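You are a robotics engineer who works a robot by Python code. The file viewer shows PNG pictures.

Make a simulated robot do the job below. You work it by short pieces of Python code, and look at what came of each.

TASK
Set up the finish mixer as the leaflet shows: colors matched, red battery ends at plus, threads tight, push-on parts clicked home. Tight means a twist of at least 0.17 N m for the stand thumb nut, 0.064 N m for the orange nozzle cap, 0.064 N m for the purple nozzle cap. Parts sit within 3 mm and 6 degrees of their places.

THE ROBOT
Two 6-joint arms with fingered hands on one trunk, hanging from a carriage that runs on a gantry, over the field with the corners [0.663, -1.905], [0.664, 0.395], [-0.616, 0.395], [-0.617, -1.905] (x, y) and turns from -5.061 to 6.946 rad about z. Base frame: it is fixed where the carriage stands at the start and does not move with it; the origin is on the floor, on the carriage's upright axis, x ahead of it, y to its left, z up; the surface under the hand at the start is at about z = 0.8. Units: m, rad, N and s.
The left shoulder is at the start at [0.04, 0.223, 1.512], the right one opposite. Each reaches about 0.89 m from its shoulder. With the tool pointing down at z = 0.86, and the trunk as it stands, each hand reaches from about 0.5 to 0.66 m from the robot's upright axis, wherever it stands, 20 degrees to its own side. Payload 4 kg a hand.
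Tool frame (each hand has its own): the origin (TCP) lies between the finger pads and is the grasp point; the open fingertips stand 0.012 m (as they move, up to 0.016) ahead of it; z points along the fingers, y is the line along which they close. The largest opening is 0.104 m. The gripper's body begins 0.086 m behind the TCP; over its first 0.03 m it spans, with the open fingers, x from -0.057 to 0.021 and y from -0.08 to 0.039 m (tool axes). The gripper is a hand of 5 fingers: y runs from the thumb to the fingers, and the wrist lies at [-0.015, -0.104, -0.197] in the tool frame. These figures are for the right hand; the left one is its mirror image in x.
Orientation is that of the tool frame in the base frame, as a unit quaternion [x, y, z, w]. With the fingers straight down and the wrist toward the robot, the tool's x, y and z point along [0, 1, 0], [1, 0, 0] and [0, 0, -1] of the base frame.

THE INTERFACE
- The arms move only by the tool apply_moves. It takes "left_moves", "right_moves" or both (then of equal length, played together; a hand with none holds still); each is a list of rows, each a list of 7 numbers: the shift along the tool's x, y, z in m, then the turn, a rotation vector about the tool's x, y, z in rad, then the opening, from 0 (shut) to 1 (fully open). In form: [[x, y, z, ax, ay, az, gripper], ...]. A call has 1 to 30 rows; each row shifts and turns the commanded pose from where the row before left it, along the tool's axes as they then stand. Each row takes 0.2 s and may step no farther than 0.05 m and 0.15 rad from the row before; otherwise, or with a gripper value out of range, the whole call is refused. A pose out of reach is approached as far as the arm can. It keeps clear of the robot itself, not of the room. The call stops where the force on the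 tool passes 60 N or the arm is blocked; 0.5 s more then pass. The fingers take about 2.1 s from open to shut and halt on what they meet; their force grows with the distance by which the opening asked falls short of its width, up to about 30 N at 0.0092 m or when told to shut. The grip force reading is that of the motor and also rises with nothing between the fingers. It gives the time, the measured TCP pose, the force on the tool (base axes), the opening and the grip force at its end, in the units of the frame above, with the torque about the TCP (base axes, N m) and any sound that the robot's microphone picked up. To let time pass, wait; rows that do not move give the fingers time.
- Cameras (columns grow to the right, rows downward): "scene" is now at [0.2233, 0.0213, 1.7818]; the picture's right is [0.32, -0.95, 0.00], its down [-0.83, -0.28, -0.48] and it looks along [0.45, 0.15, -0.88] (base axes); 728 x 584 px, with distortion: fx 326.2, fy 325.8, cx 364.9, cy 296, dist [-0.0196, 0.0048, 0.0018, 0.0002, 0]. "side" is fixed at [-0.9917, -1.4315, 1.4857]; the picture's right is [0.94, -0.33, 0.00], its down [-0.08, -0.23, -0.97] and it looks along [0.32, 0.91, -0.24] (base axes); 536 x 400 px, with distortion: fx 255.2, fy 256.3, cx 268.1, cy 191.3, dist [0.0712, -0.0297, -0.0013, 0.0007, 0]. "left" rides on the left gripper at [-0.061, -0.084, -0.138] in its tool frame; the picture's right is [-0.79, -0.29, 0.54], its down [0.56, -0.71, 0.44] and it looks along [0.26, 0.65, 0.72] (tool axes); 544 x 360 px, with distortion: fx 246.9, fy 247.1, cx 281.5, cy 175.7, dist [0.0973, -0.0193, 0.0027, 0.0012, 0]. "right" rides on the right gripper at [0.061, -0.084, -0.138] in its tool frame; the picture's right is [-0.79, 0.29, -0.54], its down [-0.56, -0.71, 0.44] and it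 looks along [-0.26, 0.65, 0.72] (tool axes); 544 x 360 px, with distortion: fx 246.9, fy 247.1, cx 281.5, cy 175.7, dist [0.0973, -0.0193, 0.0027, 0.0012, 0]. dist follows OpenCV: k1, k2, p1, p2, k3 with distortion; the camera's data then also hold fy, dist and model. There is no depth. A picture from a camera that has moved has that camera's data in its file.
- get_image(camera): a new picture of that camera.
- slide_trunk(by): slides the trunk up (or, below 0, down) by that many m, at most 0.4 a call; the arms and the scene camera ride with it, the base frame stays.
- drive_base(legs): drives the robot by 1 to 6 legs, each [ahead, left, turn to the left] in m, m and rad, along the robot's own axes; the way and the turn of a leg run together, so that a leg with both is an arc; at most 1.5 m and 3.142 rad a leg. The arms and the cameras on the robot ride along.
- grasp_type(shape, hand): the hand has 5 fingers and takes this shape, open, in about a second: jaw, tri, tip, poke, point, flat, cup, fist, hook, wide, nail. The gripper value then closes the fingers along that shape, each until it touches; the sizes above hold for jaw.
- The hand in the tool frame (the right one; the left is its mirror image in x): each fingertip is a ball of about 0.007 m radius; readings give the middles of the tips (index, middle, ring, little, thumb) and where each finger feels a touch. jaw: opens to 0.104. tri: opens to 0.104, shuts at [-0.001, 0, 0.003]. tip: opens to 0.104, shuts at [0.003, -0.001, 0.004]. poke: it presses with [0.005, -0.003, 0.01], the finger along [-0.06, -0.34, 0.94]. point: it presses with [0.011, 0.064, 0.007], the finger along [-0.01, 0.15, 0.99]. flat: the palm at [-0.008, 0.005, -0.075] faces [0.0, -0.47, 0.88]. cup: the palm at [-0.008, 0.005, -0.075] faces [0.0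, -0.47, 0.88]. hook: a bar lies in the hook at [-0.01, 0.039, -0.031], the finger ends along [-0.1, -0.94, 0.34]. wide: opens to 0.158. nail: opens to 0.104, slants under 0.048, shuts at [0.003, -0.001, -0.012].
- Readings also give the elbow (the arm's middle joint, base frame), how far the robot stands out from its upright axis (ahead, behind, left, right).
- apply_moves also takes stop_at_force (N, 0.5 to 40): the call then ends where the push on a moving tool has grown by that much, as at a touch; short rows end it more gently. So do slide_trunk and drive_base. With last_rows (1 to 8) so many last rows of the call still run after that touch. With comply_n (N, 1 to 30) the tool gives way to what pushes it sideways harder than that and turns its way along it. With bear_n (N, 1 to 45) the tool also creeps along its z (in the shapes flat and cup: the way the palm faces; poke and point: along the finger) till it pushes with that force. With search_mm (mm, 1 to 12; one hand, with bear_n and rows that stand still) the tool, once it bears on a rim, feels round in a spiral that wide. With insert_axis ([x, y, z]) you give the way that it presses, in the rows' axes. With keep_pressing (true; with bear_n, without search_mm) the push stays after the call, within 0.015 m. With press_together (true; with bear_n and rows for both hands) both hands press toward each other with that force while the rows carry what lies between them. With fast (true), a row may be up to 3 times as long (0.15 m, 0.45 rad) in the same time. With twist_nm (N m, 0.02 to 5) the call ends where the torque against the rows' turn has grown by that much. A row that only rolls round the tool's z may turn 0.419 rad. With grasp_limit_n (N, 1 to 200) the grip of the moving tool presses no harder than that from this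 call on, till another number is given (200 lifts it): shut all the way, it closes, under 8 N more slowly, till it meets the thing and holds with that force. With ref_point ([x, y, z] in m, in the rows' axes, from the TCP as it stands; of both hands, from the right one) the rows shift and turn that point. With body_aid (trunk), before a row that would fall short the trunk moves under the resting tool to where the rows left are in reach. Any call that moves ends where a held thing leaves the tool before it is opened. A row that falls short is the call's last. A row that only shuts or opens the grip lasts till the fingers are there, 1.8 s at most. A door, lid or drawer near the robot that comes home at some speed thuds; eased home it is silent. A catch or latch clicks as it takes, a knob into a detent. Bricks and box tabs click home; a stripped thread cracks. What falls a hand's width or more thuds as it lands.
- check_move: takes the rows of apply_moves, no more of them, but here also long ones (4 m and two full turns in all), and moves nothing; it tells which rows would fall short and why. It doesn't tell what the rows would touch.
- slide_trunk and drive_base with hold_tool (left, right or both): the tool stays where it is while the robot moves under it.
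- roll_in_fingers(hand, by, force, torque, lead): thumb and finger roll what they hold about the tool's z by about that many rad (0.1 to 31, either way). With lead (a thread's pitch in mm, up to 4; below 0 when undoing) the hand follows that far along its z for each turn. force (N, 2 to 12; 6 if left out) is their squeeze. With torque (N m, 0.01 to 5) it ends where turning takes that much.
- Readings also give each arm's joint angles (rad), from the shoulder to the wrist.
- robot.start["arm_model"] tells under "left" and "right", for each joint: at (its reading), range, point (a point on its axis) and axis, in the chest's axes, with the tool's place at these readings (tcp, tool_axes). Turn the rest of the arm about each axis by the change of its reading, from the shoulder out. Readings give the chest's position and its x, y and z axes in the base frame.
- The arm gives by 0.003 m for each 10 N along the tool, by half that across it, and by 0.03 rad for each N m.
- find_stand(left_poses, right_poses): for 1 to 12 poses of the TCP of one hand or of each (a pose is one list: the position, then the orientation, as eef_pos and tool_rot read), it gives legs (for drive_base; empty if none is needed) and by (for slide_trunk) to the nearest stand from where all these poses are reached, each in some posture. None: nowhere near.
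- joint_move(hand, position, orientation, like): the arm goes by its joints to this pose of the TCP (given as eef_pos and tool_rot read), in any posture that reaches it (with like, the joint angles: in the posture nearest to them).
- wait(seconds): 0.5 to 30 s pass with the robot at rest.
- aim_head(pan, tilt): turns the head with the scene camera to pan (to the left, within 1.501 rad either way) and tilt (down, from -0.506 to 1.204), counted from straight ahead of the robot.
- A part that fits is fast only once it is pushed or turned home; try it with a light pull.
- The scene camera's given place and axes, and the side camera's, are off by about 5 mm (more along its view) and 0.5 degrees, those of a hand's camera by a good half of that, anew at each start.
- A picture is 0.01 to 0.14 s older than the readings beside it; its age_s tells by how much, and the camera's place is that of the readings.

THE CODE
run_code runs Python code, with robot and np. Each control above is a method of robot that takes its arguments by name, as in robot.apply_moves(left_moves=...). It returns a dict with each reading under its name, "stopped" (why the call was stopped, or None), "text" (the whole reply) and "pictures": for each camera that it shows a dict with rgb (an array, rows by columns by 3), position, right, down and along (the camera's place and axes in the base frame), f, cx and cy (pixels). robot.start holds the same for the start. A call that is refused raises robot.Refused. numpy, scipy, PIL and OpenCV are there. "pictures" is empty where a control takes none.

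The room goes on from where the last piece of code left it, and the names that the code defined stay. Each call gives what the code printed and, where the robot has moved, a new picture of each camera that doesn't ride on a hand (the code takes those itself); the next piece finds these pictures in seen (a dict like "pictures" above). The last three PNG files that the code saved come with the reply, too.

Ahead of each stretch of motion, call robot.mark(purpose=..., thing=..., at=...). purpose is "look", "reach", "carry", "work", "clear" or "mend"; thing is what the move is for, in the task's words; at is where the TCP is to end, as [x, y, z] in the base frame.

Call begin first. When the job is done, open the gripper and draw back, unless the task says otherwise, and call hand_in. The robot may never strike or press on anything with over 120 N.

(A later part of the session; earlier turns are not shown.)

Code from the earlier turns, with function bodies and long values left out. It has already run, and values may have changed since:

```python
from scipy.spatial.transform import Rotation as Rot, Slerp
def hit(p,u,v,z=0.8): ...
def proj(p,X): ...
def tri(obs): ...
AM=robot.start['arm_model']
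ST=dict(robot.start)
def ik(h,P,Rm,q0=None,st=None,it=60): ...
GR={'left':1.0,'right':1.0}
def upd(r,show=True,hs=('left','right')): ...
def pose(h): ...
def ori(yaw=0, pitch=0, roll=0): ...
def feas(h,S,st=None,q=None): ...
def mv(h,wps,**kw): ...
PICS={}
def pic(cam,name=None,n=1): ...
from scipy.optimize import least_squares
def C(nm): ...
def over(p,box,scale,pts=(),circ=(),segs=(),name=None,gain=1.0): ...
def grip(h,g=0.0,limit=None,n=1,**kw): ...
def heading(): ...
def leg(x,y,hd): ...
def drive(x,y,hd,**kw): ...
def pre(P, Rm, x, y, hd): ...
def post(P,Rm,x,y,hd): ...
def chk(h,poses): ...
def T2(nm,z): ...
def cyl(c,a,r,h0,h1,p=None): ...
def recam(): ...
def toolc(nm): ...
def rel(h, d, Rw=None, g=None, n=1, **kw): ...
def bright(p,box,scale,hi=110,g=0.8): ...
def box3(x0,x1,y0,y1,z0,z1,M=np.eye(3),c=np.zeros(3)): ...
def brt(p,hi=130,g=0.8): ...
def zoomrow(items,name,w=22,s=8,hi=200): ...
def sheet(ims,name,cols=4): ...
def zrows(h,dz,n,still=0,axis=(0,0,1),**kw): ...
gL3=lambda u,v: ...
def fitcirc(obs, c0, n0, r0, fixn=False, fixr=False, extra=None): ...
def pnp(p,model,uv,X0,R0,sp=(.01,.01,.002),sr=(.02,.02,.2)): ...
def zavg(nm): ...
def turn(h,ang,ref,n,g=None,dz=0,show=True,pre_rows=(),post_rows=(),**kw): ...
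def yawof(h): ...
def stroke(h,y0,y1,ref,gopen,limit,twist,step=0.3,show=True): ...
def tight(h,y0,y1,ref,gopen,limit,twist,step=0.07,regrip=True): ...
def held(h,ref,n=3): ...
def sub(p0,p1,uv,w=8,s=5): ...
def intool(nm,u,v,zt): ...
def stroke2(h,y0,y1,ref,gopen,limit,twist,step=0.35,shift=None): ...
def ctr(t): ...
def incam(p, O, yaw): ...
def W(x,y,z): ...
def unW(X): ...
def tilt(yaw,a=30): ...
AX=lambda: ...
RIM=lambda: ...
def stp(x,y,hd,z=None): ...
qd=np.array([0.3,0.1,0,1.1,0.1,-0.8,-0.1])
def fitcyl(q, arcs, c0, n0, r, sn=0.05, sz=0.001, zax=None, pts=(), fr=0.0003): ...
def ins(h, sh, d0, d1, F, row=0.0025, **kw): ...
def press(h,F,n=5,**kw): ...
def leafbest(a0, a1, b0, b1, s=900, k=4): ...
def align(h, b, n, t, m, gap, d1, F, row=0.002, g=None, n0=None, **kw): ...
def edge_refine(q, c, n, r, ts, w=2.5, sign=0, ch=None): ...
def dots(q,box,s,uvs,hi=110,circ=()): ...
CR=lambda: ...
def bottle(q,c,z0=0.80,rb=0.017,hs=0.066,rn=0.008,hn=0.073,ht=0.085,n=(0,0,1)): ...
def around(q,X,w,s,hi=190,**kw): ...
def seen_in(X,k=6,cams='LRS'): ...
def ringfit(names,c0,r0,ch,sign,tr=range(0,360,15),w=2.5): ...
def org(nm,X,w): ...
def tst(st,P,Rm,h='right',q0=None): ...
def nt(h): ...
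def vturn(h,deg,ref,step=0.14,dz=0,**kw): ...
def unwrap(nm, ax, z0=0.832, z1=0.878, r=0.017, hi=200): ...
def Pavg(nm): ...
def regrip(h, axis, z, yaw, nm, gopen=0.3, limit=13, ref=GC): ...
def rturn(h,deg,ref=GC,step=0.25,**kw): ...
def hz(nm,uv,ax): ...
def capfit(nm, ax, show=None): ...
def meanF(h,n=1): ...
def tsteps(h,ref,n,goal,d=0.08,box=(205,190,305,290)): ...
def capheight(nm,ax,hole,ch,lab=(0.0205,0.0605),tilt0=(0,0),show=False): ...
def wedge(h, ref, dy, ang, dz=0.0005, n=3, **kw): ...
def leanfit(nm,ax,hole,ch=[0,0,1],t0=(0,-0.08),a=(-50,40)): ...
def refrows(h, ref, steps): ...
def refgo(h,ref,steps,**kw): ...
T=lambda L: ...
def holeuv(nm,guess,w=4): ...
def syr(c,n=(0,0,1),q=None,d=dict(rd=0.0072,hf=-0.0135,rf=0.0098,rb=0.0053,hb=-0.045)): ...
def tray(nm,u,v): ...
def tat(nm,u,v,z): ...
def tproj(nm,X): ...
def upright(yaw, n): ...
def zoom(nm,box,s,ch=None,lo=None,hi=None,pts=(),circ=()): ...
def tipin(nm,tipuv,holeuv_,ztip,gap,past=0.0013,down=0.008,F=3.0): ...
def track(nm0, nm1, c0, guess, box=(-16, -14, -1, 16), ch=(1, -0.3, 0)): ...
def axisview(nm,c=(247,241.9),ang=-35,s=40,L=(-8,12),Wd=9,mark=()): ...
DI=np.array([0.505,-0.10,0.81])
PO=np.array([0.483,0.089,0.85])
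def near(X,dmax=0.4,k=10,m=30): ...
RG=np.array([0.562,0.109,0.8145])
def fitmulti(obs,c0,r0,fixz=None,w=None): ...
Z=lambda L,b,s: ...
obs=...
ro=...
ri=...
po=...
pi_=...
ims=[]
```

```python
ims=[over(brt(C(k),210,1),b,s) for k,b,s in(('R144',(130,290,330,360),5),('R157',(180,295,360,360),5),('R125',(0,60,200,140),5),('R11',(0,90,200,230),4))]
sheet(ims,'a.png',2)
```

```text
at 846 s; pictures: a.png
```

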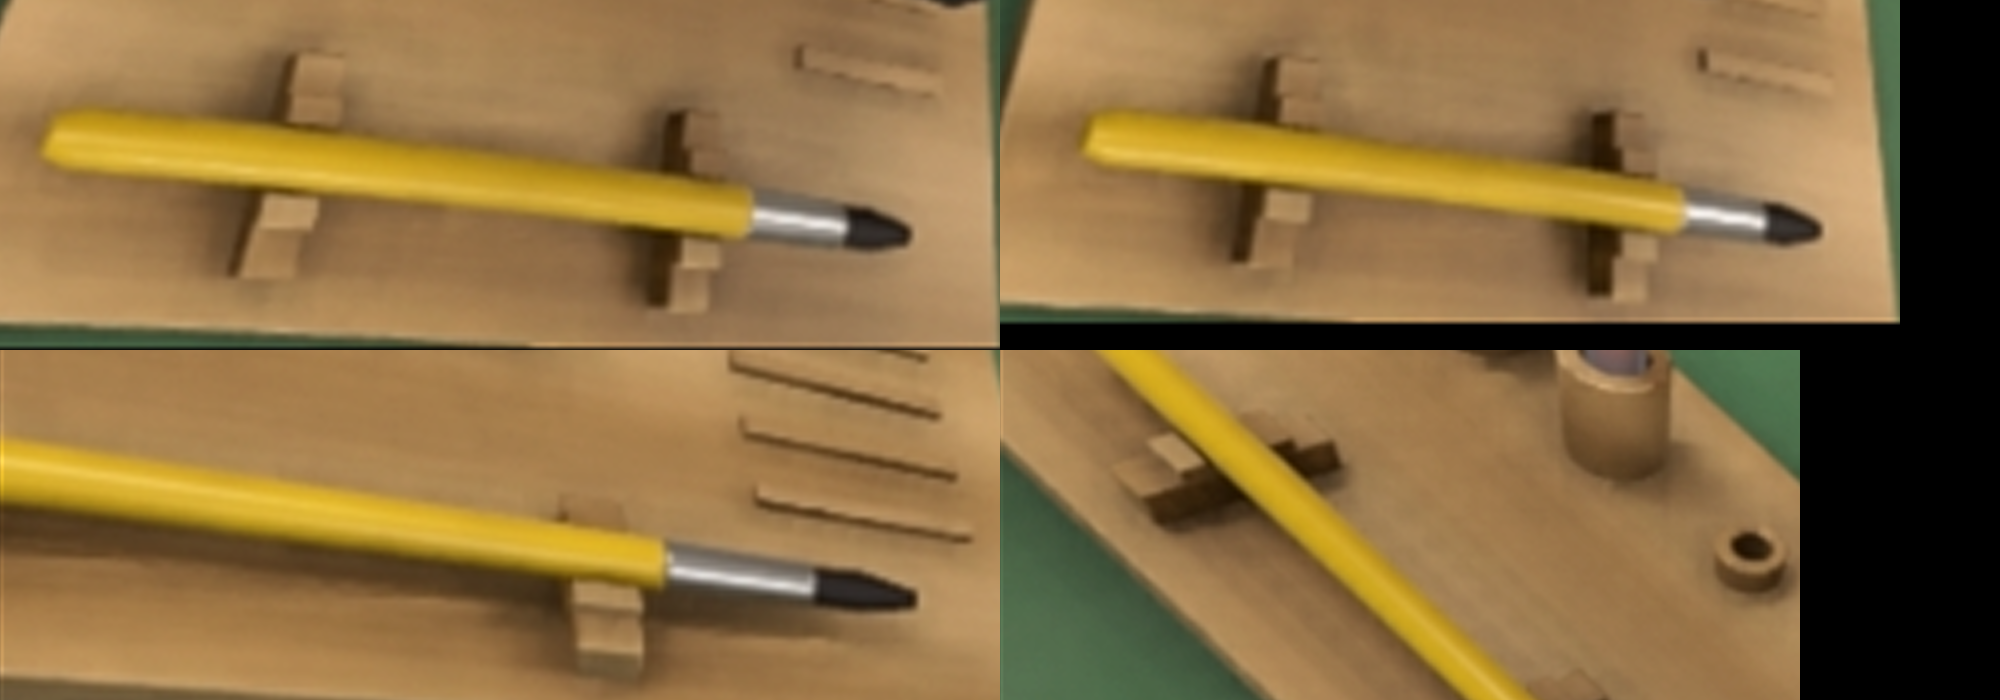

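```python
BT,e=tri([(C('R144'),130+912/5,290+235/5),(C('R157'),180+822/5,295+231/5),(C('R125'),916/5,60+250/5)]);print('tip',BT,e)
BF,e=tri([(C('R144'),130+752/5,290+213/5),(C('R157'),180+686/5,295+210/5),(C('R125'),668/5,60+213/5)]);print('ferrule',BF,e)
for k,u,v in(('R144',130+46/5,290+143/5),('R157',180+87/5,295+138/5)): print('end',hit(C(k),u,v,BT[2]))
q=C('R144');print('dia',np.linalg.norm(hit(q,130+400/5,290+137/5,BT[2])-hit(q,130+395/5,290+197/5,BT[2])),np.linalg.norm(hit(q,130+90/5,290+110/5,BT[2])-hit(q,130+80/5,290+170/5,BT[2])))
print('saddles',[hit(q,130+u/5,290+v/5,0.818).round(4) for u,v in((265,197),(318,200),(682,240),(720,243))])
def brushR(az,dip):
    # tool z toward azimuth az, dipping by dip; tool x down
    a,d=np.radians(az),np.radians(dip);z=np.array([np.cos(a)*np.cos(d),np.sin(a)*np.cos(d),-np.sin(d)]);x=np.array([-np.cos(a)*np.sin(d),-np.sin(a)*np.sin(d),-np.cos(d)]);return np.stack([x,np.cross(z,x),z],1)
print(AM['right']['range'])
PO=np.array([0.4803,0.091,0.851])
for st_,nm in((None,'now'),(stp(-0.1,0.2,10),'a'),(stp(-0.15,0.1,0),'b'),(stp(-0.1,0.0,20),'c')):
    print(nm)
    for dip in(0,15):
        print(' ',dip,[(az,tst(st_,PO+[0,0,0.045],brushR(az,dip)),tst(st_,PO+[0,0,0.095],brushR(az,dip))) for az in range(-60,121,20)])
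```

```text
tip [ 0.6768 -0.1792  0.8211] [0.0009, 0.0005, 0.0008]
ferrule [ 0.6766 -0.144   0.8219] [0.0008, 0.0007, 0.0008]
end [ 0.6765 -0.0305  0.8211]
end [ 0.6758 -0.0304  0.8211]
dia 0.007580327431729777 0.006929333560077186
saddles [array([ 0.6727, -0.062 ,  0.818 ]), array([ 0.6729, -0.0697,  0.818 ]), array([ 0.6727, -0.1328,  0.818 ]), array([ 0.6729, -0.1404,  0.818 ])]
[[-1.15192, 2.96706], [-0.40143, 2.56563], [0.0, 0.0], [0.03491, 2.51327], [-2.86234, 2.86234], [-2.00713, 2.00713], [-3.00197, 3.00197]]
now
  0 [(-60, 0.59, 0.5), (-40, 0.46, 0.35), (-20, 0.39, 0.25), (0, 0.39, 0.23), (20, 0.51, 0.3), (40, 0.16, 0.41), (60, -1, -1), (80, -1, -1), (100, -1, -1), (120, -1, -1)]
  15 [(-60, 0.5, 0.42), (-40, 0.35, 0.24), (-20, 0.26, 0.12), (0, 0.23, 0.04), (20, 0.32, 0.1), (40, 0.53, 0.28), (60, -1, -1), (80, -1, -1), (100, -1, -1), (120, -1, -1)]
a
  0 [(-60, 0.2, 0.17), (-40, 0.11, 0.22), (-20, -1, 0.22), (0, 0.41, -1), (20, -1, -1), (40, -1, -1), (60, -1, -1), (80, -1, -1), (100, -1, -1), (120, -1, -1)]
  15 [(-60, 0.17, 0.12), (-40, 0.31, 0.25), (-20, 0.25, 0.2), (0, 0.22, 0.48), (20, 0.02, 0.24), (40, -1, 0.04), (60, -1, -1), (80, -1, -1), (100, -1, -1), (120, -1, -1)]
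b
  0 [(-60, -1, -1), (-40, -1, -1), (-20, -1, -1), (0, 0.16, -1), (20, -1, -1), (40, -1, -1), (60, -1, -1), (80, -1, -1), (100, -1, -1), (120, -1, -1)]
  15 [(-60, -1, -1), (-40, 0.08, 0.02), (-20, -1, -1), (0, 0.01, 0.11), (20, -1, 0.13), (40, -1, -1), (60, -1, -1), (80, -1, -1), (100, -1, -1), (120, -1, -1)]
c
  0 [(-60, -1, -1), (-40, -1, 0.08), (-20, -1, -1), (0, 0.15, 0.13), (20, -1, -1), (40, -1, -1), (60, -1, -1), (80, -1, -1), (100, -1, -1), (120, -1, -1)]
  15 [(-60, -1, -1), (-40, 0.08, 0.03), (-20, 0.06, 0.17), (0, 0.16, 0.09), (20, 0.14, 0.32), (40, -1, 0.2), (60, -1, -1), (80, -1, -1), (100, -1, -1), (120, -1, -1)]
at 846 s; pictures: none, as the robot has not moved
```

```python
from scipy.spatial.transform import Slerp
def chain(wps,q0,n=8):
    S=[]
    for (a,Ra),(b,Rb) in zip(wps[:-1],wps[1:]):
        sl=Slerp([0,1],Rot.from_matrix([Ra,Rb]))
        S+=[(np.array(a)+(np.array(b)-np.array(a))*t,sl(t).as_matrix()) for t in np.linspace(0,1,n+1)[1:]]
    return feas('right',S,q=q0),S
DI=np.array([0.5047,-0.1041,0.8]);RG=np.array([0.5592,0.1093,0.8145]);BG=np.array([0.6764,-0.108,0.825])
P,Rm=pose('right');q0=np.array(ST['right_joint angles'])
for yd in(-40,-20,0,20,40):
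  for yr in(50,):
    f1,_=chain([(P,Rm),(P+[0,0,0.05],Rm),([0.62,0.2,0.99],ori(0)),([0.58,0.02,0.90],ori(yd/2)),(DI+[0,0,0.06],ori(yd)),(DI+[0,0,0.015],ori(yd))],q0)
    f2,_=chain([(DI+[0,0,0.015],ori(yd)),(DI+[0.02,0.03,0.05],ori(yd)),([0.565,0.03,0.86],ori(yr)),(RG+[0,0,0.04],ori(yr)),(RG+[0,0,0.015],ori(yr))],f1['q'])
    f3,_=chain([(RG+[0,0,0.015],ori(yr)),(RG+[0,0,0.05],ori(yr)),(BG+[0,0,0.045],ori(0)),(BG,ori(0))],f2['q'])
    print(yd,f1,'\n  ',f2,'\n  ',f3)
for az in(-40,-20,0,20):
    f4,_=chain([(BG,ori(0)),(BG+[0,0,0.05],ori(0)),([0.58,-0.01,0.95],Slerp([0,1],Rot.from_matrix([ori(0),brushR(az,0)]))(0.6).as_matrix()),(PO+[0,0,0.105],brushR(az,0)),(PO+[0,0,0.04],brushR(az,0))],f3['q']);print(az,f4)
```

```text
-40 {'err': 0.0001, 'marg': 0.07, 'sing': np.float64(0.57), 'dq': np.float64(0.13), 'q': array([-0.84,  0.82,  0.  ,  1.35, -0.18, -0.57,  2.06])} 
   {'err': 0.3781, 'marg': 0.0, 'sing': np.float64(0.0), 'dq': np.float64(1.06), 'q': array([-0.92,  1.44,  0.  ,  1.75, -2.86,  0.04,  3.  ])} 
   {'err': 0.5642, 'marg': 0.0, 'sing': np.float64(0.0), 'dq': np.float64(1.79), 'q': array([ 0.11,  0.83,  0.  ,  0.1 , -0.88,  0.54,  1.66])}
-20 {'err': 0.0001, 'marg': 0.0, 'sing': np.float64(0.21), 'dq': np.float64(0.15), 'q': array([-0.88,  0.87,  0.  ,  1.18, -0.72, -0.21,  2.38])} 
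   {'err': 0.3889, 'marg': 0.0, 'sing': np.float64(0.0), 'dq': np.float64(0.63), 'q': array([-0.92,  1.44,  0.  ,  1.75, -2.86,  0.04,  3.  ])} 
   {'err': 0.5642, 'marg': 0.0, 'sing': np.float64(0.0), 'dq': np.float64(1.79), 'q': array([ 0.11,  0.83,  0.  ,  0.1 , -0.88,  0.54,  1.66])}
0 {'err': 0.3396, 'marg': 0.0, 'sing': np.float64(0.09), 'dq': np.float64(0.29), 'q': array([-0.91,  1.14,  0.  ,  1.13, -2.5 , -0.09,  3.  ])} 
   {'err': 0.3906, 'marg': 0.0, 'sing': np.float64(0.0), 'dq': np.float64(0.23), 'q': array([-0.92,  1.44,  0.  ,  1.75, -2.86,  0.04,  3.  ])} 
   {'err': 0.5642, 'marg': 0.0, 'sing': np.float64(0.0), 'dq': np.float64(1.79), 'q': array([ 0.11,  0.83,  0.  ,  0.1 , -0.88,  0.54,  1.66])}
20 {'err': 0.3913, 'marg': 0.0, 'sing': np.float64(0.21), 'dq': np.float64(0.4), 'q': array([-0.91,  1.19,  0.  ,  1.18, -2.86, -0.21,  3.  ])} 
   {'err': 0.3946, 'marg': 0.0, 'sing': np.float64(0.0), 'dq': np.float64(0.09), 'q': array([-0.92,  1.44,  0.  ,  1.75, -2.86,  0.04,  3.  ])} 
   {'err': 0.5642, 'marg': 0.0, 'sing': np.float64(0.0), 'dq': np.float64(1.79), 'q': array([ 0.11,  0.83,  0.  ,  0.1 , -0.88,  0.54,  1.66])}
40 {'err': 0.3565, 'marg': 0.0, 'sing': np.float64(0.09), 'dq': np.float64(0.99), 'q': array([-0.9 ,  1.22,  0.  ,  1.17, -2.86, -0.32,  3.  ])} 
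   {'err': 0.3476, 'marg': 0.0, 'sing': np.float64(0.0), 'dq': np.float64(0.04), 'q': array([-0.92,  1.44,  0.  ,  1.75, -2.86,  0.04,  3.  ])} 
   {'err': 0.5642, 'marg': 0.0, 'sing': np.float64(0.0), 'dq': np.float64(1.79), 'q': array([ 0.11,  0.83,  0.  ,  0.1 , -0.88,  0.54,  1.66])}
-40 {'err': 0.0051, 'marg': 0.0, 'sing': np.float64(0.02), 'dq': np.float64(1.13), 'q': array([-0.68,  0.36,  0.  ,  1.28, -2.09, -1.02,  1.25])}
-20 {'err': 0.0103, 'marg': 0.13, 'sing': np.float64(0.05), 'dq': np.float64(0.54), 'q': array([-0.75,  0.52,  0.  ,  1.22, -2.4 , -1.02,  1.59])}
0 {'err': 0.0314, 'marg': 0.0, 'sing': np.float64(0.07), 'dq': np.float64(1.8), 'q': array([-0.73,  0.66,  0.  ,  1.1 , -2.73, -1.15,  1.9 ])}
20 {'err': 0.0361, 'marg': 0.09, 'sing': np.float64(0.03), 'dq': np.float64(1.95), 'q': array([-0.62,  0.52,  0.  ,  0.91, -0.07,  1.38, -1.14])}
at 846 s; pictures: none, as the robot has not moved
```

```python
def chain2(wps,q0,st,n=5):
    S=[]
    for (a,Ra),(b,Rb) in zip(wps[:-1],wps[1:]):
        sl=Slerp([0,1],Rot.from_matrix([Ra,Rb]))
        S+=[(np.array(a)+(np.array(b)-np.array(a))*t,sl(t).as_matrix()) for t in np.linspace(0,1,n+1)[1:]]
    return feas('right',S,st=st,q=q0)
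def brushpath(az,dip=0):
    Rf=brushR(az,dip);sl=Slerp([0,1],Rot.from_matrix([ori(0),Rf]))
    return [(BG,ori(0)),(BG+[0,0,0.05],ori(0)),([0.58,-0.01,0.95],sl(0.55).as_matrix()),(PO+[0,0,0.105],Rf),(PO+[0,0,0.04],Rf)]
import time;t0=time.time();res=[]
for x in(-0.05,0.03,0.1):
  for y in(0.1,0.2,0.3,0.4):
    for hd in(-20,0,15):
        st=stp(x,y,hd);qa,e=ik('right',DI+[0,0,0.06],ori(10),qd,st,80)
        if e>0.001: continue
        f=chain2([(DI+[0,0,0.06],ori(10)),(DI+[0,0,0.015],ori(10)),([0.565,0.03,0.86],ori(45)),(RG+[0,0,0.015],ori(50)),(BG+[0,0,0.045],ori(0)),(BG,ori(0))],qa,st,3)
        if f['err']>0.001: continue
        for az in(-50,-30,-10,10,30):
            g=chain2(brushpath(az),f['q'],st)
            if g['err']<0.001: res.append((round(min(f['marg'],g['marg'],f['sing'],g['sing']),2),x,y,hd,az,f['marg'],float(f['sing']),g['marg'],float(g['sing']),float(g['dq']),g['q'].tolist()))
res.sort(reverse=True);print(time.time()-t0)
for r_ in res[:14]: print(r_)
```

```text
40.9383978843689
(0.41, 0.03, 0.3, 15, -50, 0.69, 0.53, 0.41, 0.57, 0.32, [-0.34, 0.02, 0.0, 1.25, -2.42, -0.8, 1.03])
(0.36, 0.1, 0.3, 15, -50, 0.5, 0.41, 0.36, 0.58, 0.34, [-0.5, -0.02, 0.0, 1.34, -2.49, -0.86, 1.09])
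(np.float64(0.19), 0.1, 0.4, 15, -30, 0.43, 0.19, 0.23, 0.42, 0.45, [-0.63, 0.4, 0.0, 1.37, -2.63, -0.82, 1.55])
(np.float64(0.19), 0.1, 0.4, 15, -50, 0.43, 0.19, 0.47, 0.59, 0.39, [-0.56, 0.21, 0.0, 1.34, -2.33, -0.87, 1.18])
(0.19, 0.1, 0.4, 0, -50, 0.5, 0.63, 0.19, 0.33, 0.53, [-0.42, 0.14, 0.0, 1.35, -2.67, -0.66, 1.32])
(0.17, 0.03, 0.2, 15, -50, 0.44, 0.69, 0.17, 0.58, 0.33, [-0.26, -0.18, 0.0, 1.14, -2.55, -0.86, 0.97])
(0.11, 0.1, 0.2, 15, -50, 0.4, 0.61, 0.11, 0.55, 0.36, [-0.42, -0.23, 0.0, 1.24, -2.65, -0.91, 1.03])
(0.11, 0.03, 0.3, 15, -30, 0.69, 0.53, 0.11, 0.36, 0.44, [-0.43, 0.21, 0.0, 1.37, -2.76, -0.63, 1.45])
(0.08, 0.1, 0.3, 15, -30, 0.5, 0.41, 0.08, 0.41, 0.43, [-0.59, 0.18, 0.0, 1.44, -2.78, -0.72, 1.45])
(np.float64(0.03), 0.1, 0.2, 15, 10, 0.4, 0.61, 0.45, 0.03, 0.2, [-0.51, 0.05, 0.0, 1.33, -0.7, 0.91, -1.04])
(0.02, 0.1, 0.3, 0, -50, 0.41, 0.72, 0.02, 0.31, 0.54, [-0.41, -0.09, 0.0, 1.34, -2.84, -0.69, 1.25])
at 846 s; pictures: none, as the robot has not moved
```

```python
print('table front edge',hit(C('S35'),480,397.5,0.8))
robot.mark(purpose='clear',thing='purple syringe',at=[0.57,0.328,1.005])
P,Rm=pose('right');r=mv('right',[(P+[0,0,0.035],Rm,0.34),(P+[0,0,0.056],ori(2),0.40)],blend=0.01)
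p=pic('right','R168',n=3)
robot.mark(purpose='reach',thing='dish',at=[0.5047,-0.1041,0.815])
r=drive(0.03,0.30,15)
p=pic('right','R169',n=3);s=pic('scene','S36',n=4)
bright(PICS['R168'],(0,0,544,360),2,220).save('a.png');bright(p,(0,0,544,360),2,220).save('b.png')
```

```text
table front edge [0.4065 0.1645 0.8   ]
t 847.0 stopped: None | right joints allow a turn about the tool's z of: [1.222, -2.443]
  right P [0.5683 0.3279 1.0074] rot [ 0.2 -0.2  1.9] F [-0.8, -0.2, -0.9] T [-0.02, -0.03, -0.01] gap 0.0402 grip 0.0
t 848.7 stopped: None | 
  left P [0.2311 0.7503 0.961 ] rot [  7.7 -27.3  35.9] F [0.5, 1.0, -0.4] T [0.01, 0.0, 0.04] gap 0.0268 grip 0.0
  right P [0.5157 0.0639 1.0078] rot [  0.1  -0.2 -17.4] F [0.1, -0.4, 0.0] T [0.02, -0.04, 0.03] gap 0.0404 grip 0.0
  base [0.0263, 0.301, 0.257] 0.257954867351321
at 849 s; pictures: scene, side, a.png, b.png
```

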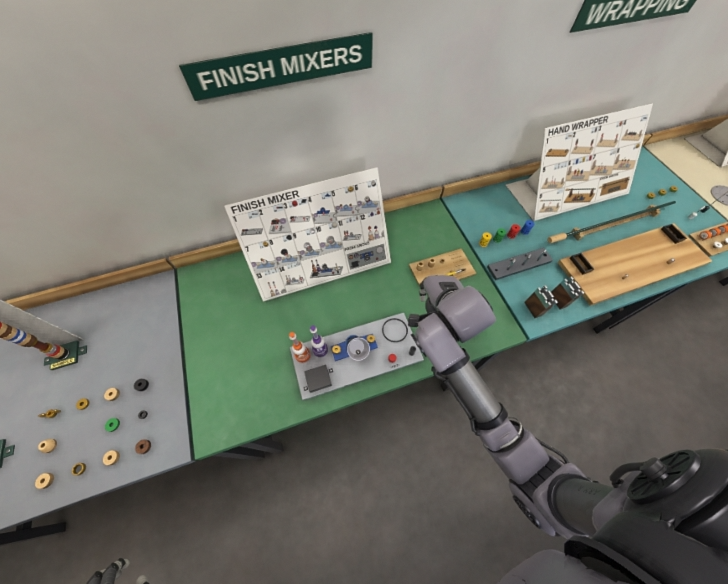

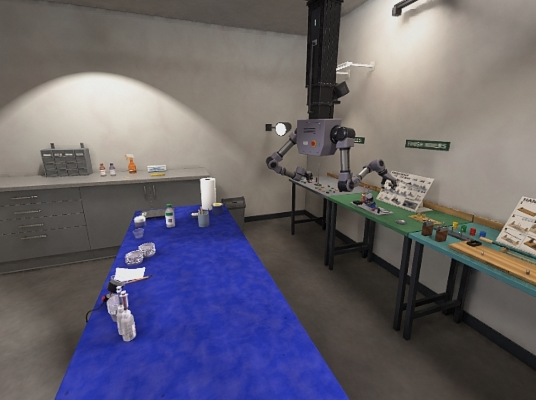

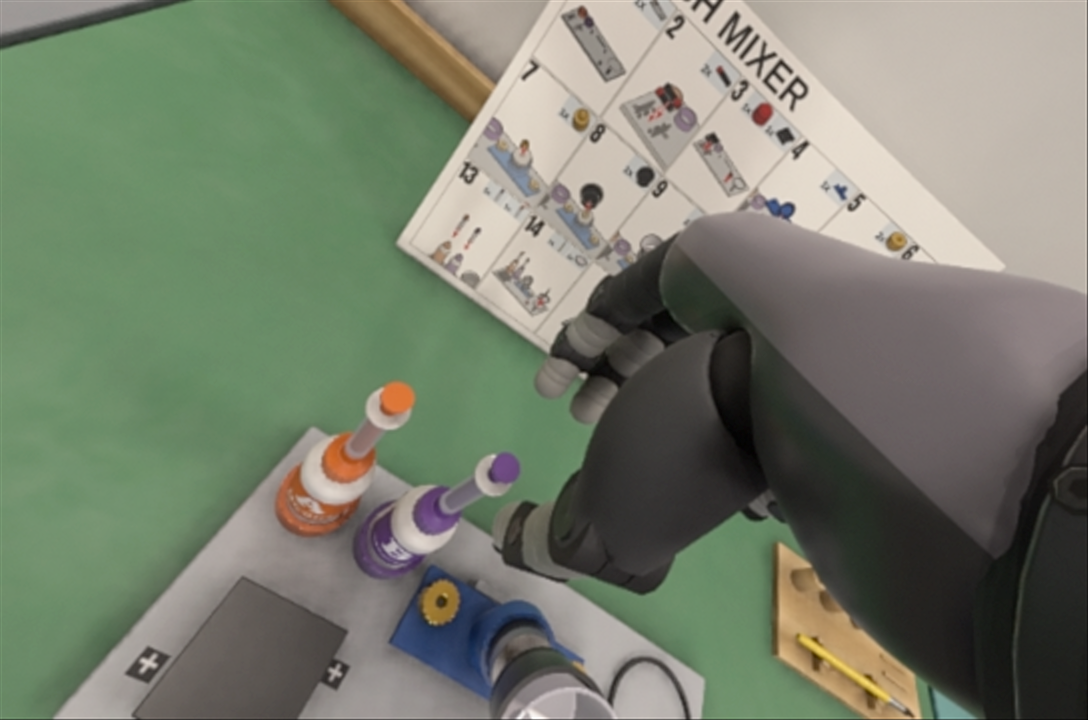

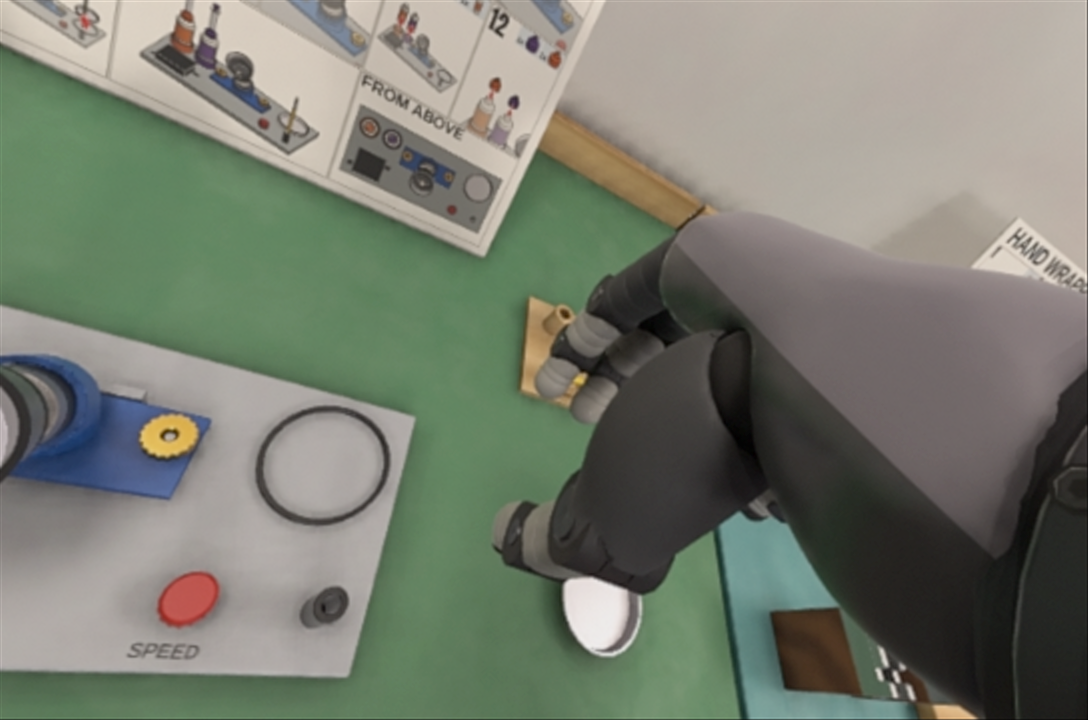

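```python
q=C('R169')
over(brt(q,220,1),(110,190,340,345),7,circ=[(RG+[0,0,0.003],0.037,[0,0,1]),(RG+[0,0,0.003],0.034,[0,0,1]),(PO,0.0075,[0,0,1]),(PO,0.0046,[0,0,1]),(DI+[0,0,0.0135],0.036,[0,0,1]),(PO*[1,1,0]+[0,0,0.8145],0.0075,[0,0,1])]).save('a.png')
Rd=ori(15);Pd=DI-Rd@np.array([-0.001,0,0])
route=[(Pd+[0.005,0.03,0.10],ori(8),0.85),(Pd+[0,0,0.07],Rd,0.92),(Pd+[0,0,0.048],Rd,0.92)]
print(mv('right',route,dry=True))
sheet([zoom('R169',(60,0,170,85),9)],'b.png',1)
```

```text
right 7 rows {'err': 0.0002, 'marg': 0.38, 'sing': np.float64(0.57), 'dq': np.float64(0.27), 'q': array([-0.39,  0.73,  0.  ,  1.61,  0.69, -0.57,  0.05])}
True
at 849 s; pictures: scene, side, a.png, b.png
```

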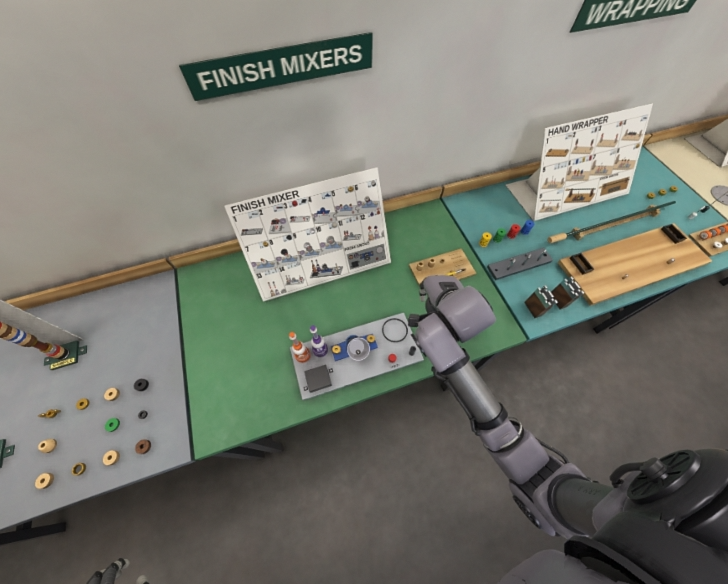

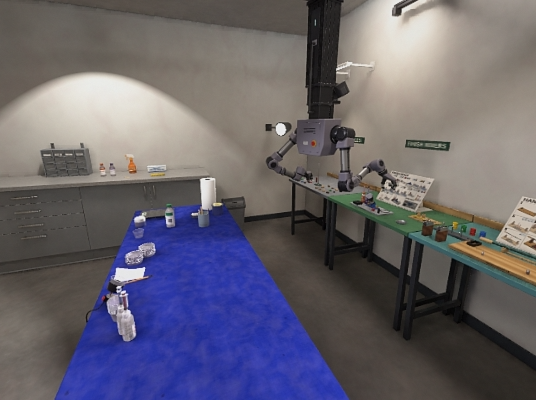

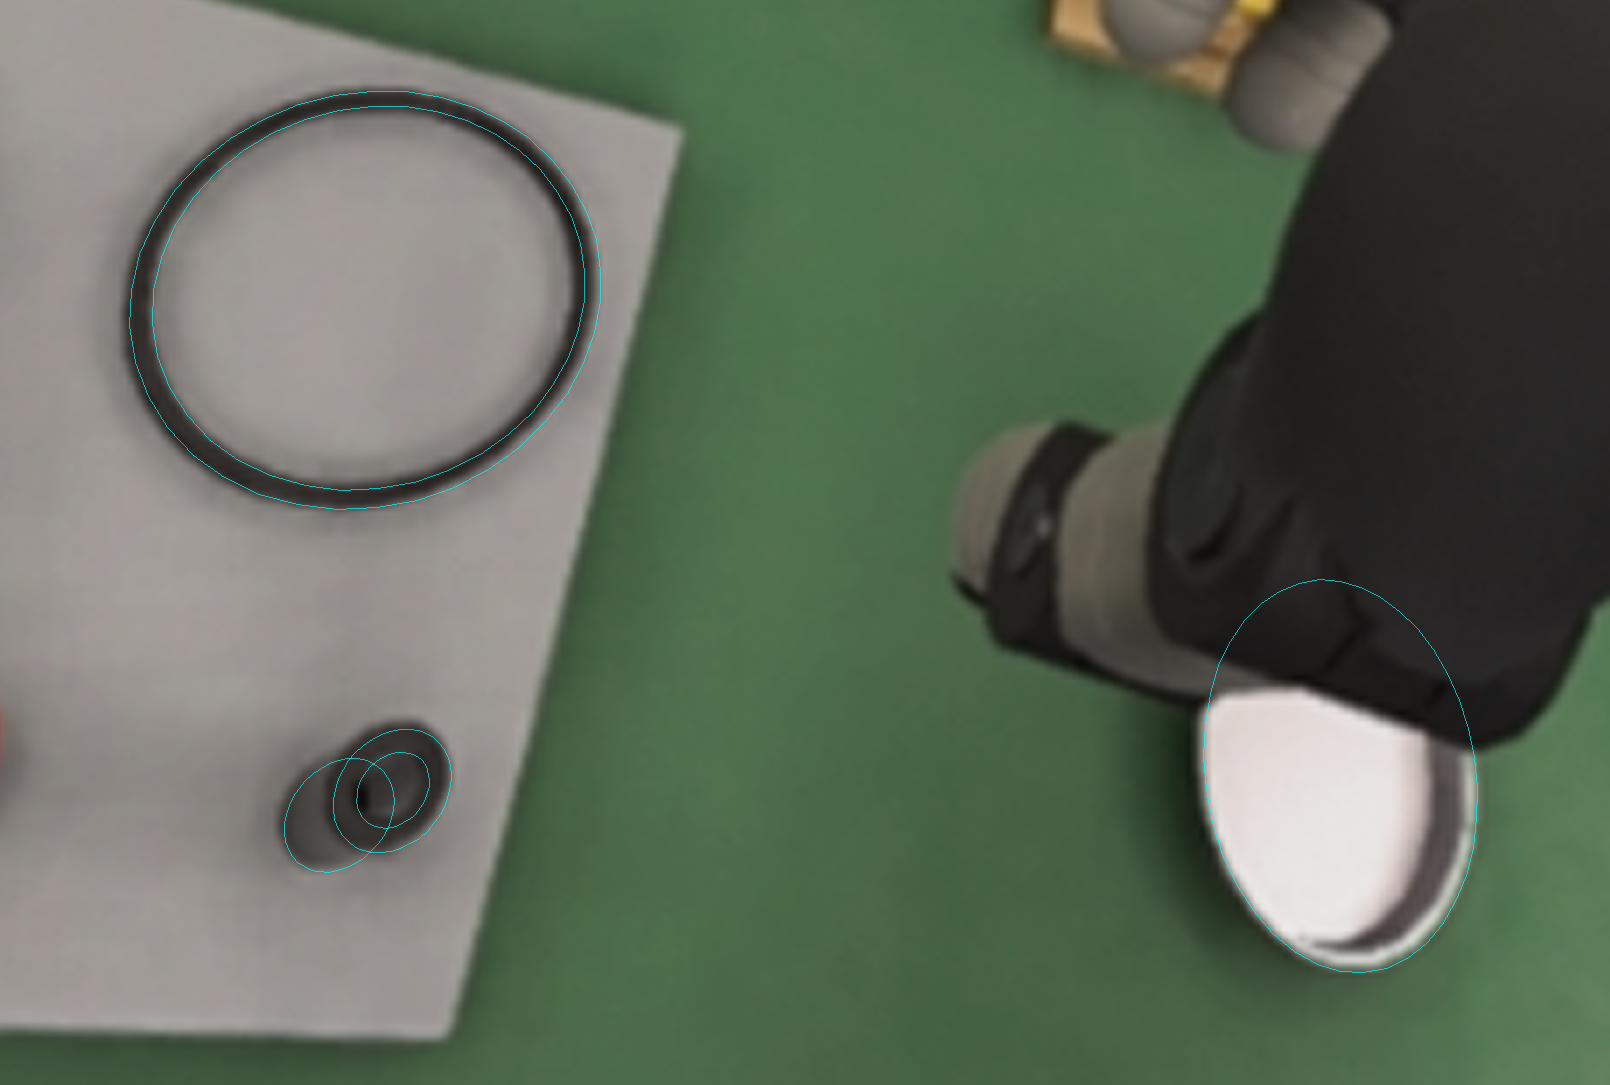

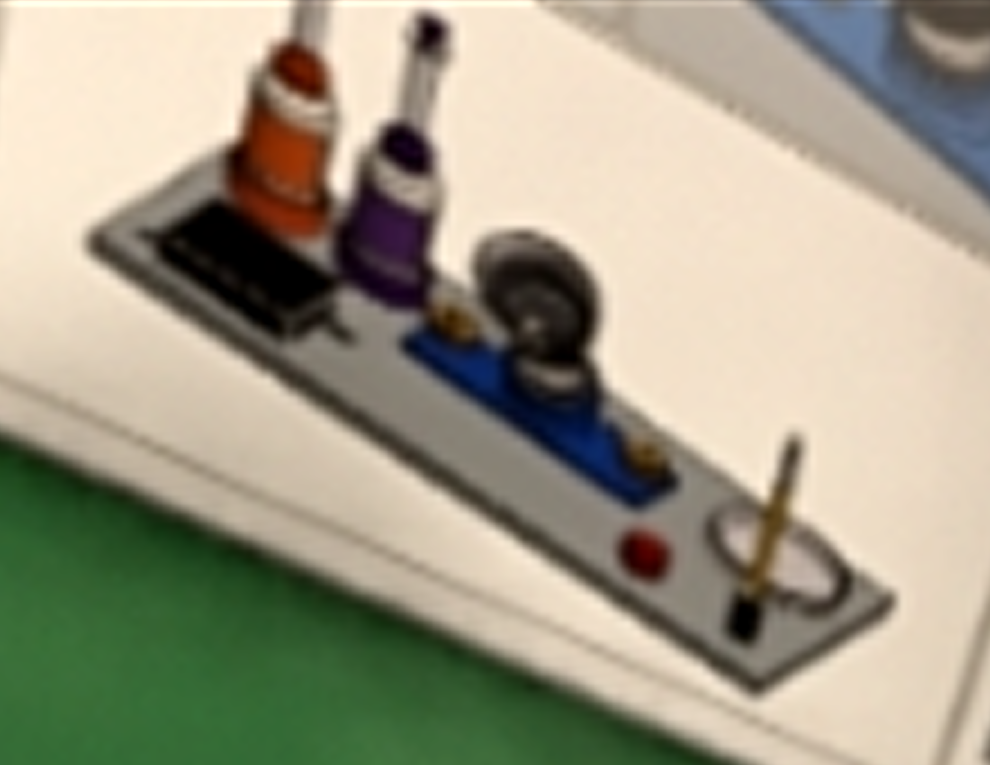

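```python
r=mv('right',route)
p=pic('right','R170',n=3);q=C('R170')
over(brt(q,230,1),(170,150,340,330),6,circ=[(DI+[0,0,0.0135],0.036,[0,0,1]),(DI,0.033,[0,0,1])]).save('a.png');print(ST['right_fingertips'],Pavg('R170'))
```

```text
t 850.6 stopped: None | right joints allow a turn about the tool's z of: [3.316, -2.618]
  right P [ 0.505  -0.1018  0.8466] rot [ 0.2  0.  15.3] F [-0.2, 0.0, -0.4] T [0.0, -0.01, -0.01] gap 0.0928 grip 0.0
[[0.0101, 0.0545, 0.0041], [-0.0104, 0.0528, 0.0036], [-0.0257, -0.0073, -0.055], [-0.0427, -0.01, -0.0616], [0.0002, -0.0537, 0.0027]] [ 0.5049 -0.1023  0.8472]
at 851 s; pictures: scene, side, a.png
```

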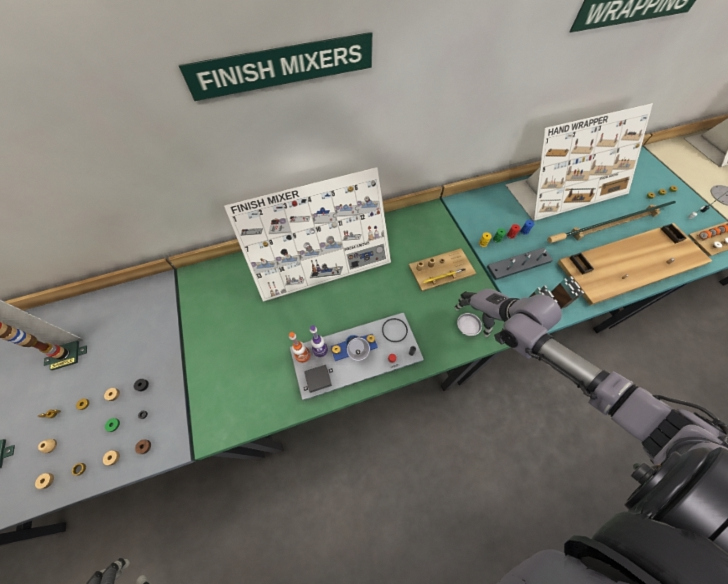

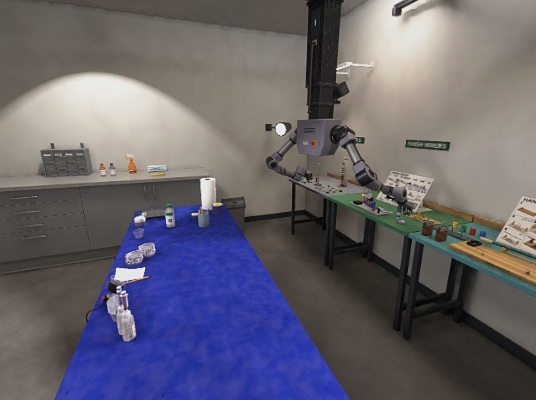

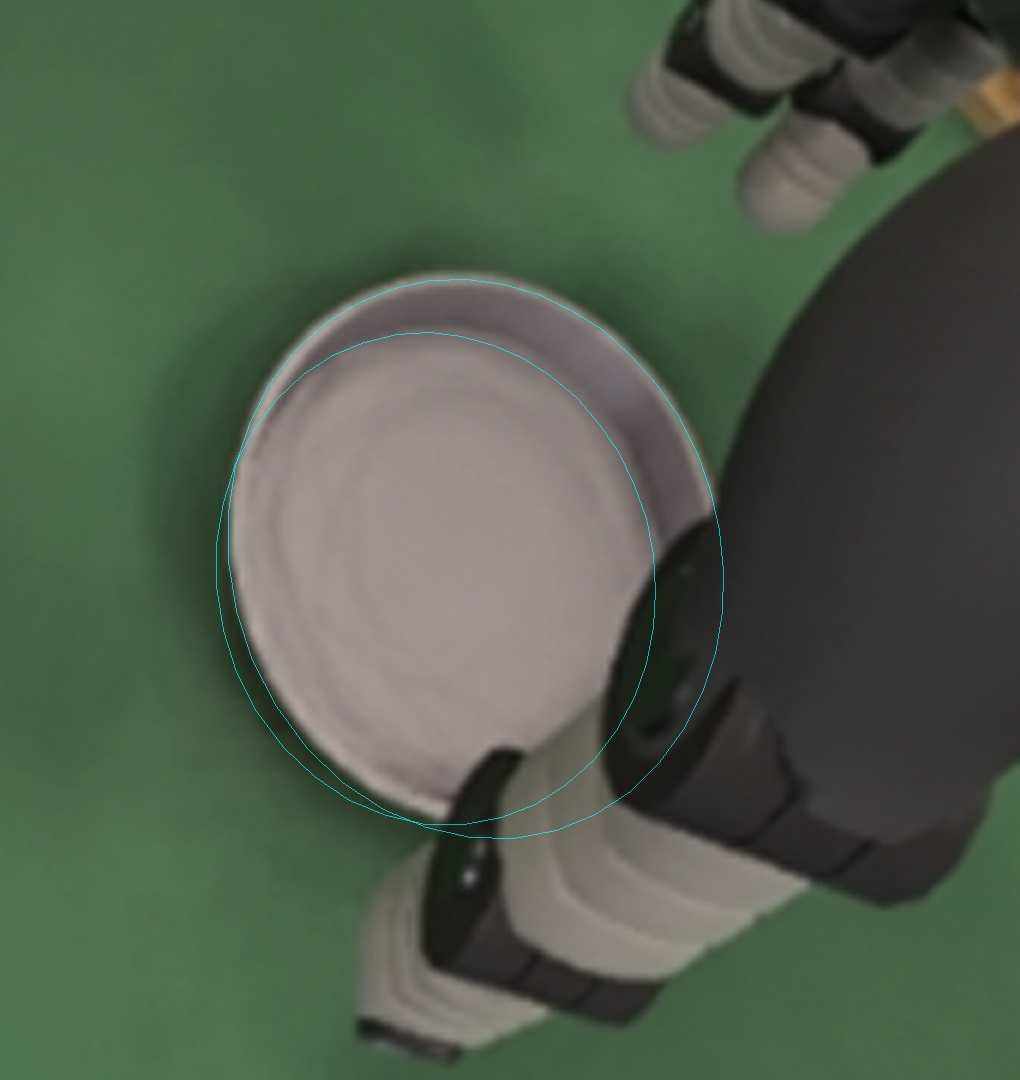

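```python
x=fitmulti([('R170',Z([(231,530),(262,400),(340,308),(455,270),(590,315),(675,410),(716,505),(255,650),(330,765),(430,818)],(170,150),6),1)],[0.505,-0.104,0.8135],0.036,fixz=0.8135)
Pt,Rt=toolc('R170');c=Rt.T@(np.array([x[0],x[1],0.8135])-Pt);print(c)
sh=c-np.array([-0.0003,0.0,0]);dz=Pavg('R170')[2]-0.8135
rows=[[sh[0]/2,sh[1]/2,(dz-0.006)/3,0,0,0,0.90]]*2+[[0,0,(dz-0.006)/3,0,0,0,0.88]]+[[0,0,0.003,0,0,0,0.86]]*2
r=upd(robot.apply_moves(right_moves=[[float(x) for x in w] for w in rows],stop_at_force=3),hs=('right',));GR['right']=0.86
r=grip('right',0,limit=8,n=3)
p=pic('right','R171',n=3);q=C('R171');print(ST['right_touch'],Pavg('R171'))
over(brt(q,230,1),(190,140,350,310),6,circ=[([x[0],x[1],0.8135],x[3],[0,0,1])]).save('a.png')
```

```text
c [ 0.5055 -0.1036  0.8135] r 0.0359 rms 0.33
[-0.0011  0.0005  0.0342]
t 852.6 stopped: None | right joints allow a turn about the tool's z of: [3.316, -1.571]
  right P [ 0.5048 -0.1053  0.8142] rot [ 0.1  0.1 15.1] F [0.0, 0.1, 0.4] T [0.03, -0.02, 0.0] gap 0.0885 grip 0.0
t 854.5 stopped: None | right joints allow a turn about the tool's z of: [3.316, -1.571]
  right P [ 0.5049 -0.1052  0.8143] rot [ 0.1  0.1 15.1] F [1.0, 0.0, 0.7] T [0.01, 0.01, 0.02] gap 0.0627 grip 7.7
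    right_mean force: [-0.17, -0.26, 0.12]
    right_touch: [[0.0095, 0.0332, 0.002], [-0.0077, 0.033, 0.0016], -, -, [-0.0006, -0.0337, 0.0014]]
   tips [[0.0085, 0.0388, 0.0039], [-0.0096, 0.0382, 0.0048]] [-0.0002, -0.0382, 0.0025]
[[0.0095, 0.0332, 0.002], [-0.0077, 0.033, 0.0016], None, None, [-0.0006, -0.0337, 0.0014]] [ 0.5051 -0.1054  0.8141]
at 854 s; pictures: scene, side, a.png
```

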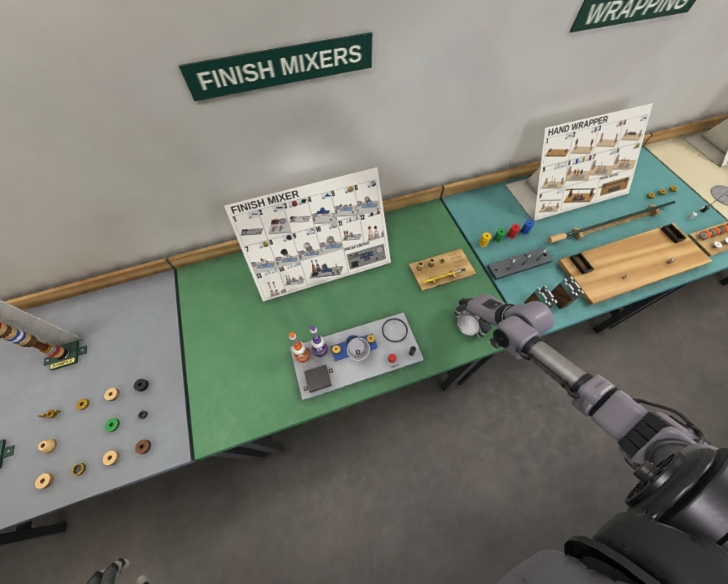

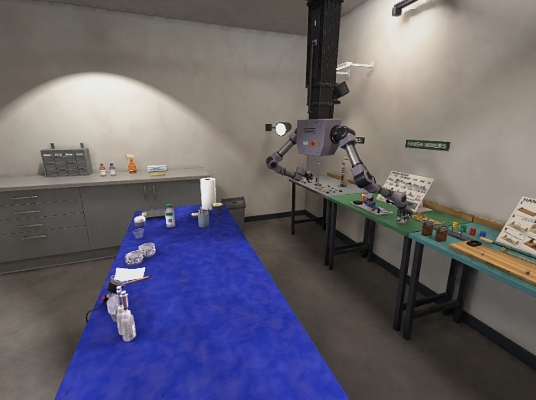

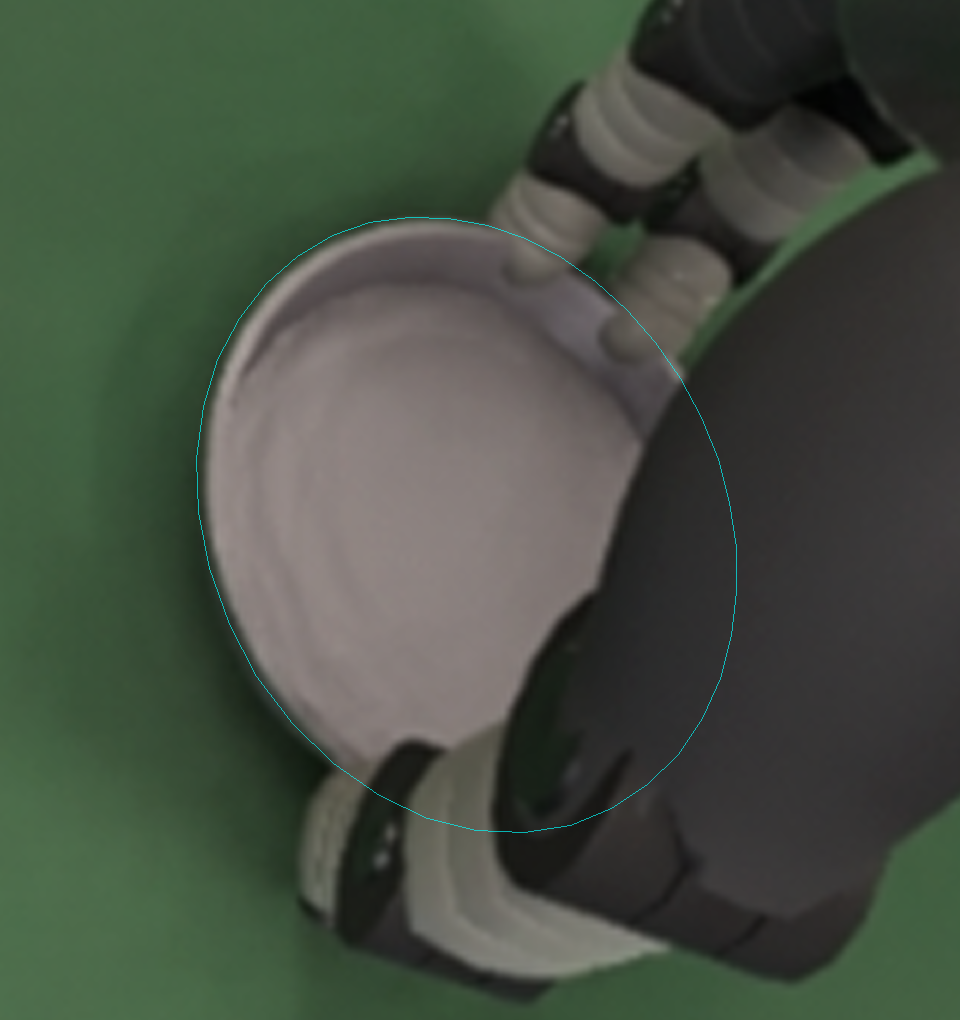

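```python
P,Rm=pose('right');Rr=ori(50);Pr=RG+[0,0,0.0142]
route=[(P+[0.003,0.005,0.035],Rm,0),([0.56,0.02,0.862],ori(45),0),(Pr+[0,0,0.028],Rr,0),(Pr+[0,0,0.013],Rr,0)]
robot.mark(purpose='carry',thing='dish',at=[0.559,0.109,0.829])
r=mv('right',route,blend=0.02,step=0.035)
p=pic('right','R172',n=4);q=C('R172');Pt,Rt=toolc('R172');print(ST['right_touch'],Pavg('R172'))
over(brt(q,220,1),(170,140,340,320),6,circ=[(Pt+Rt@np.array([0,0,0.0007]),0.036,Rt[:,2]),(RG+[0,0,0.003],0.037,[0,0,1]),(RG+[0,0,0.003],0.034,[0,0,1])]).save('a.png');bright(p,(0,0,544,360),2,220).save('b.png')
```

```text
t 856.7 stopped: None | right joints allow a turn about the tool's z of: [3.491, -1.92]
  right P [0.5601 0.1101 0.8417] rot [-0.3 -0.1 49.9] F [0.9, 0.2, 0.6] T [0.0, -0.01, 0.0] gap 0.0615 grip 8.4
    right_touch: [[0.0088, 0.0346, 0.002], [-0.0077, 0.0324, 0.0019], -, -, [0.0006, -0.0333, 0.0004]]
[[0.0088, 0.0346, 0.002], [-0.0077, 0.0324, 0.0019], None, None, [0.0006, -0.0333, 0.0004]] [0.5599 0.1106 0.8423]
at 857 s; pictures: scene, side, a.png, b.png
```

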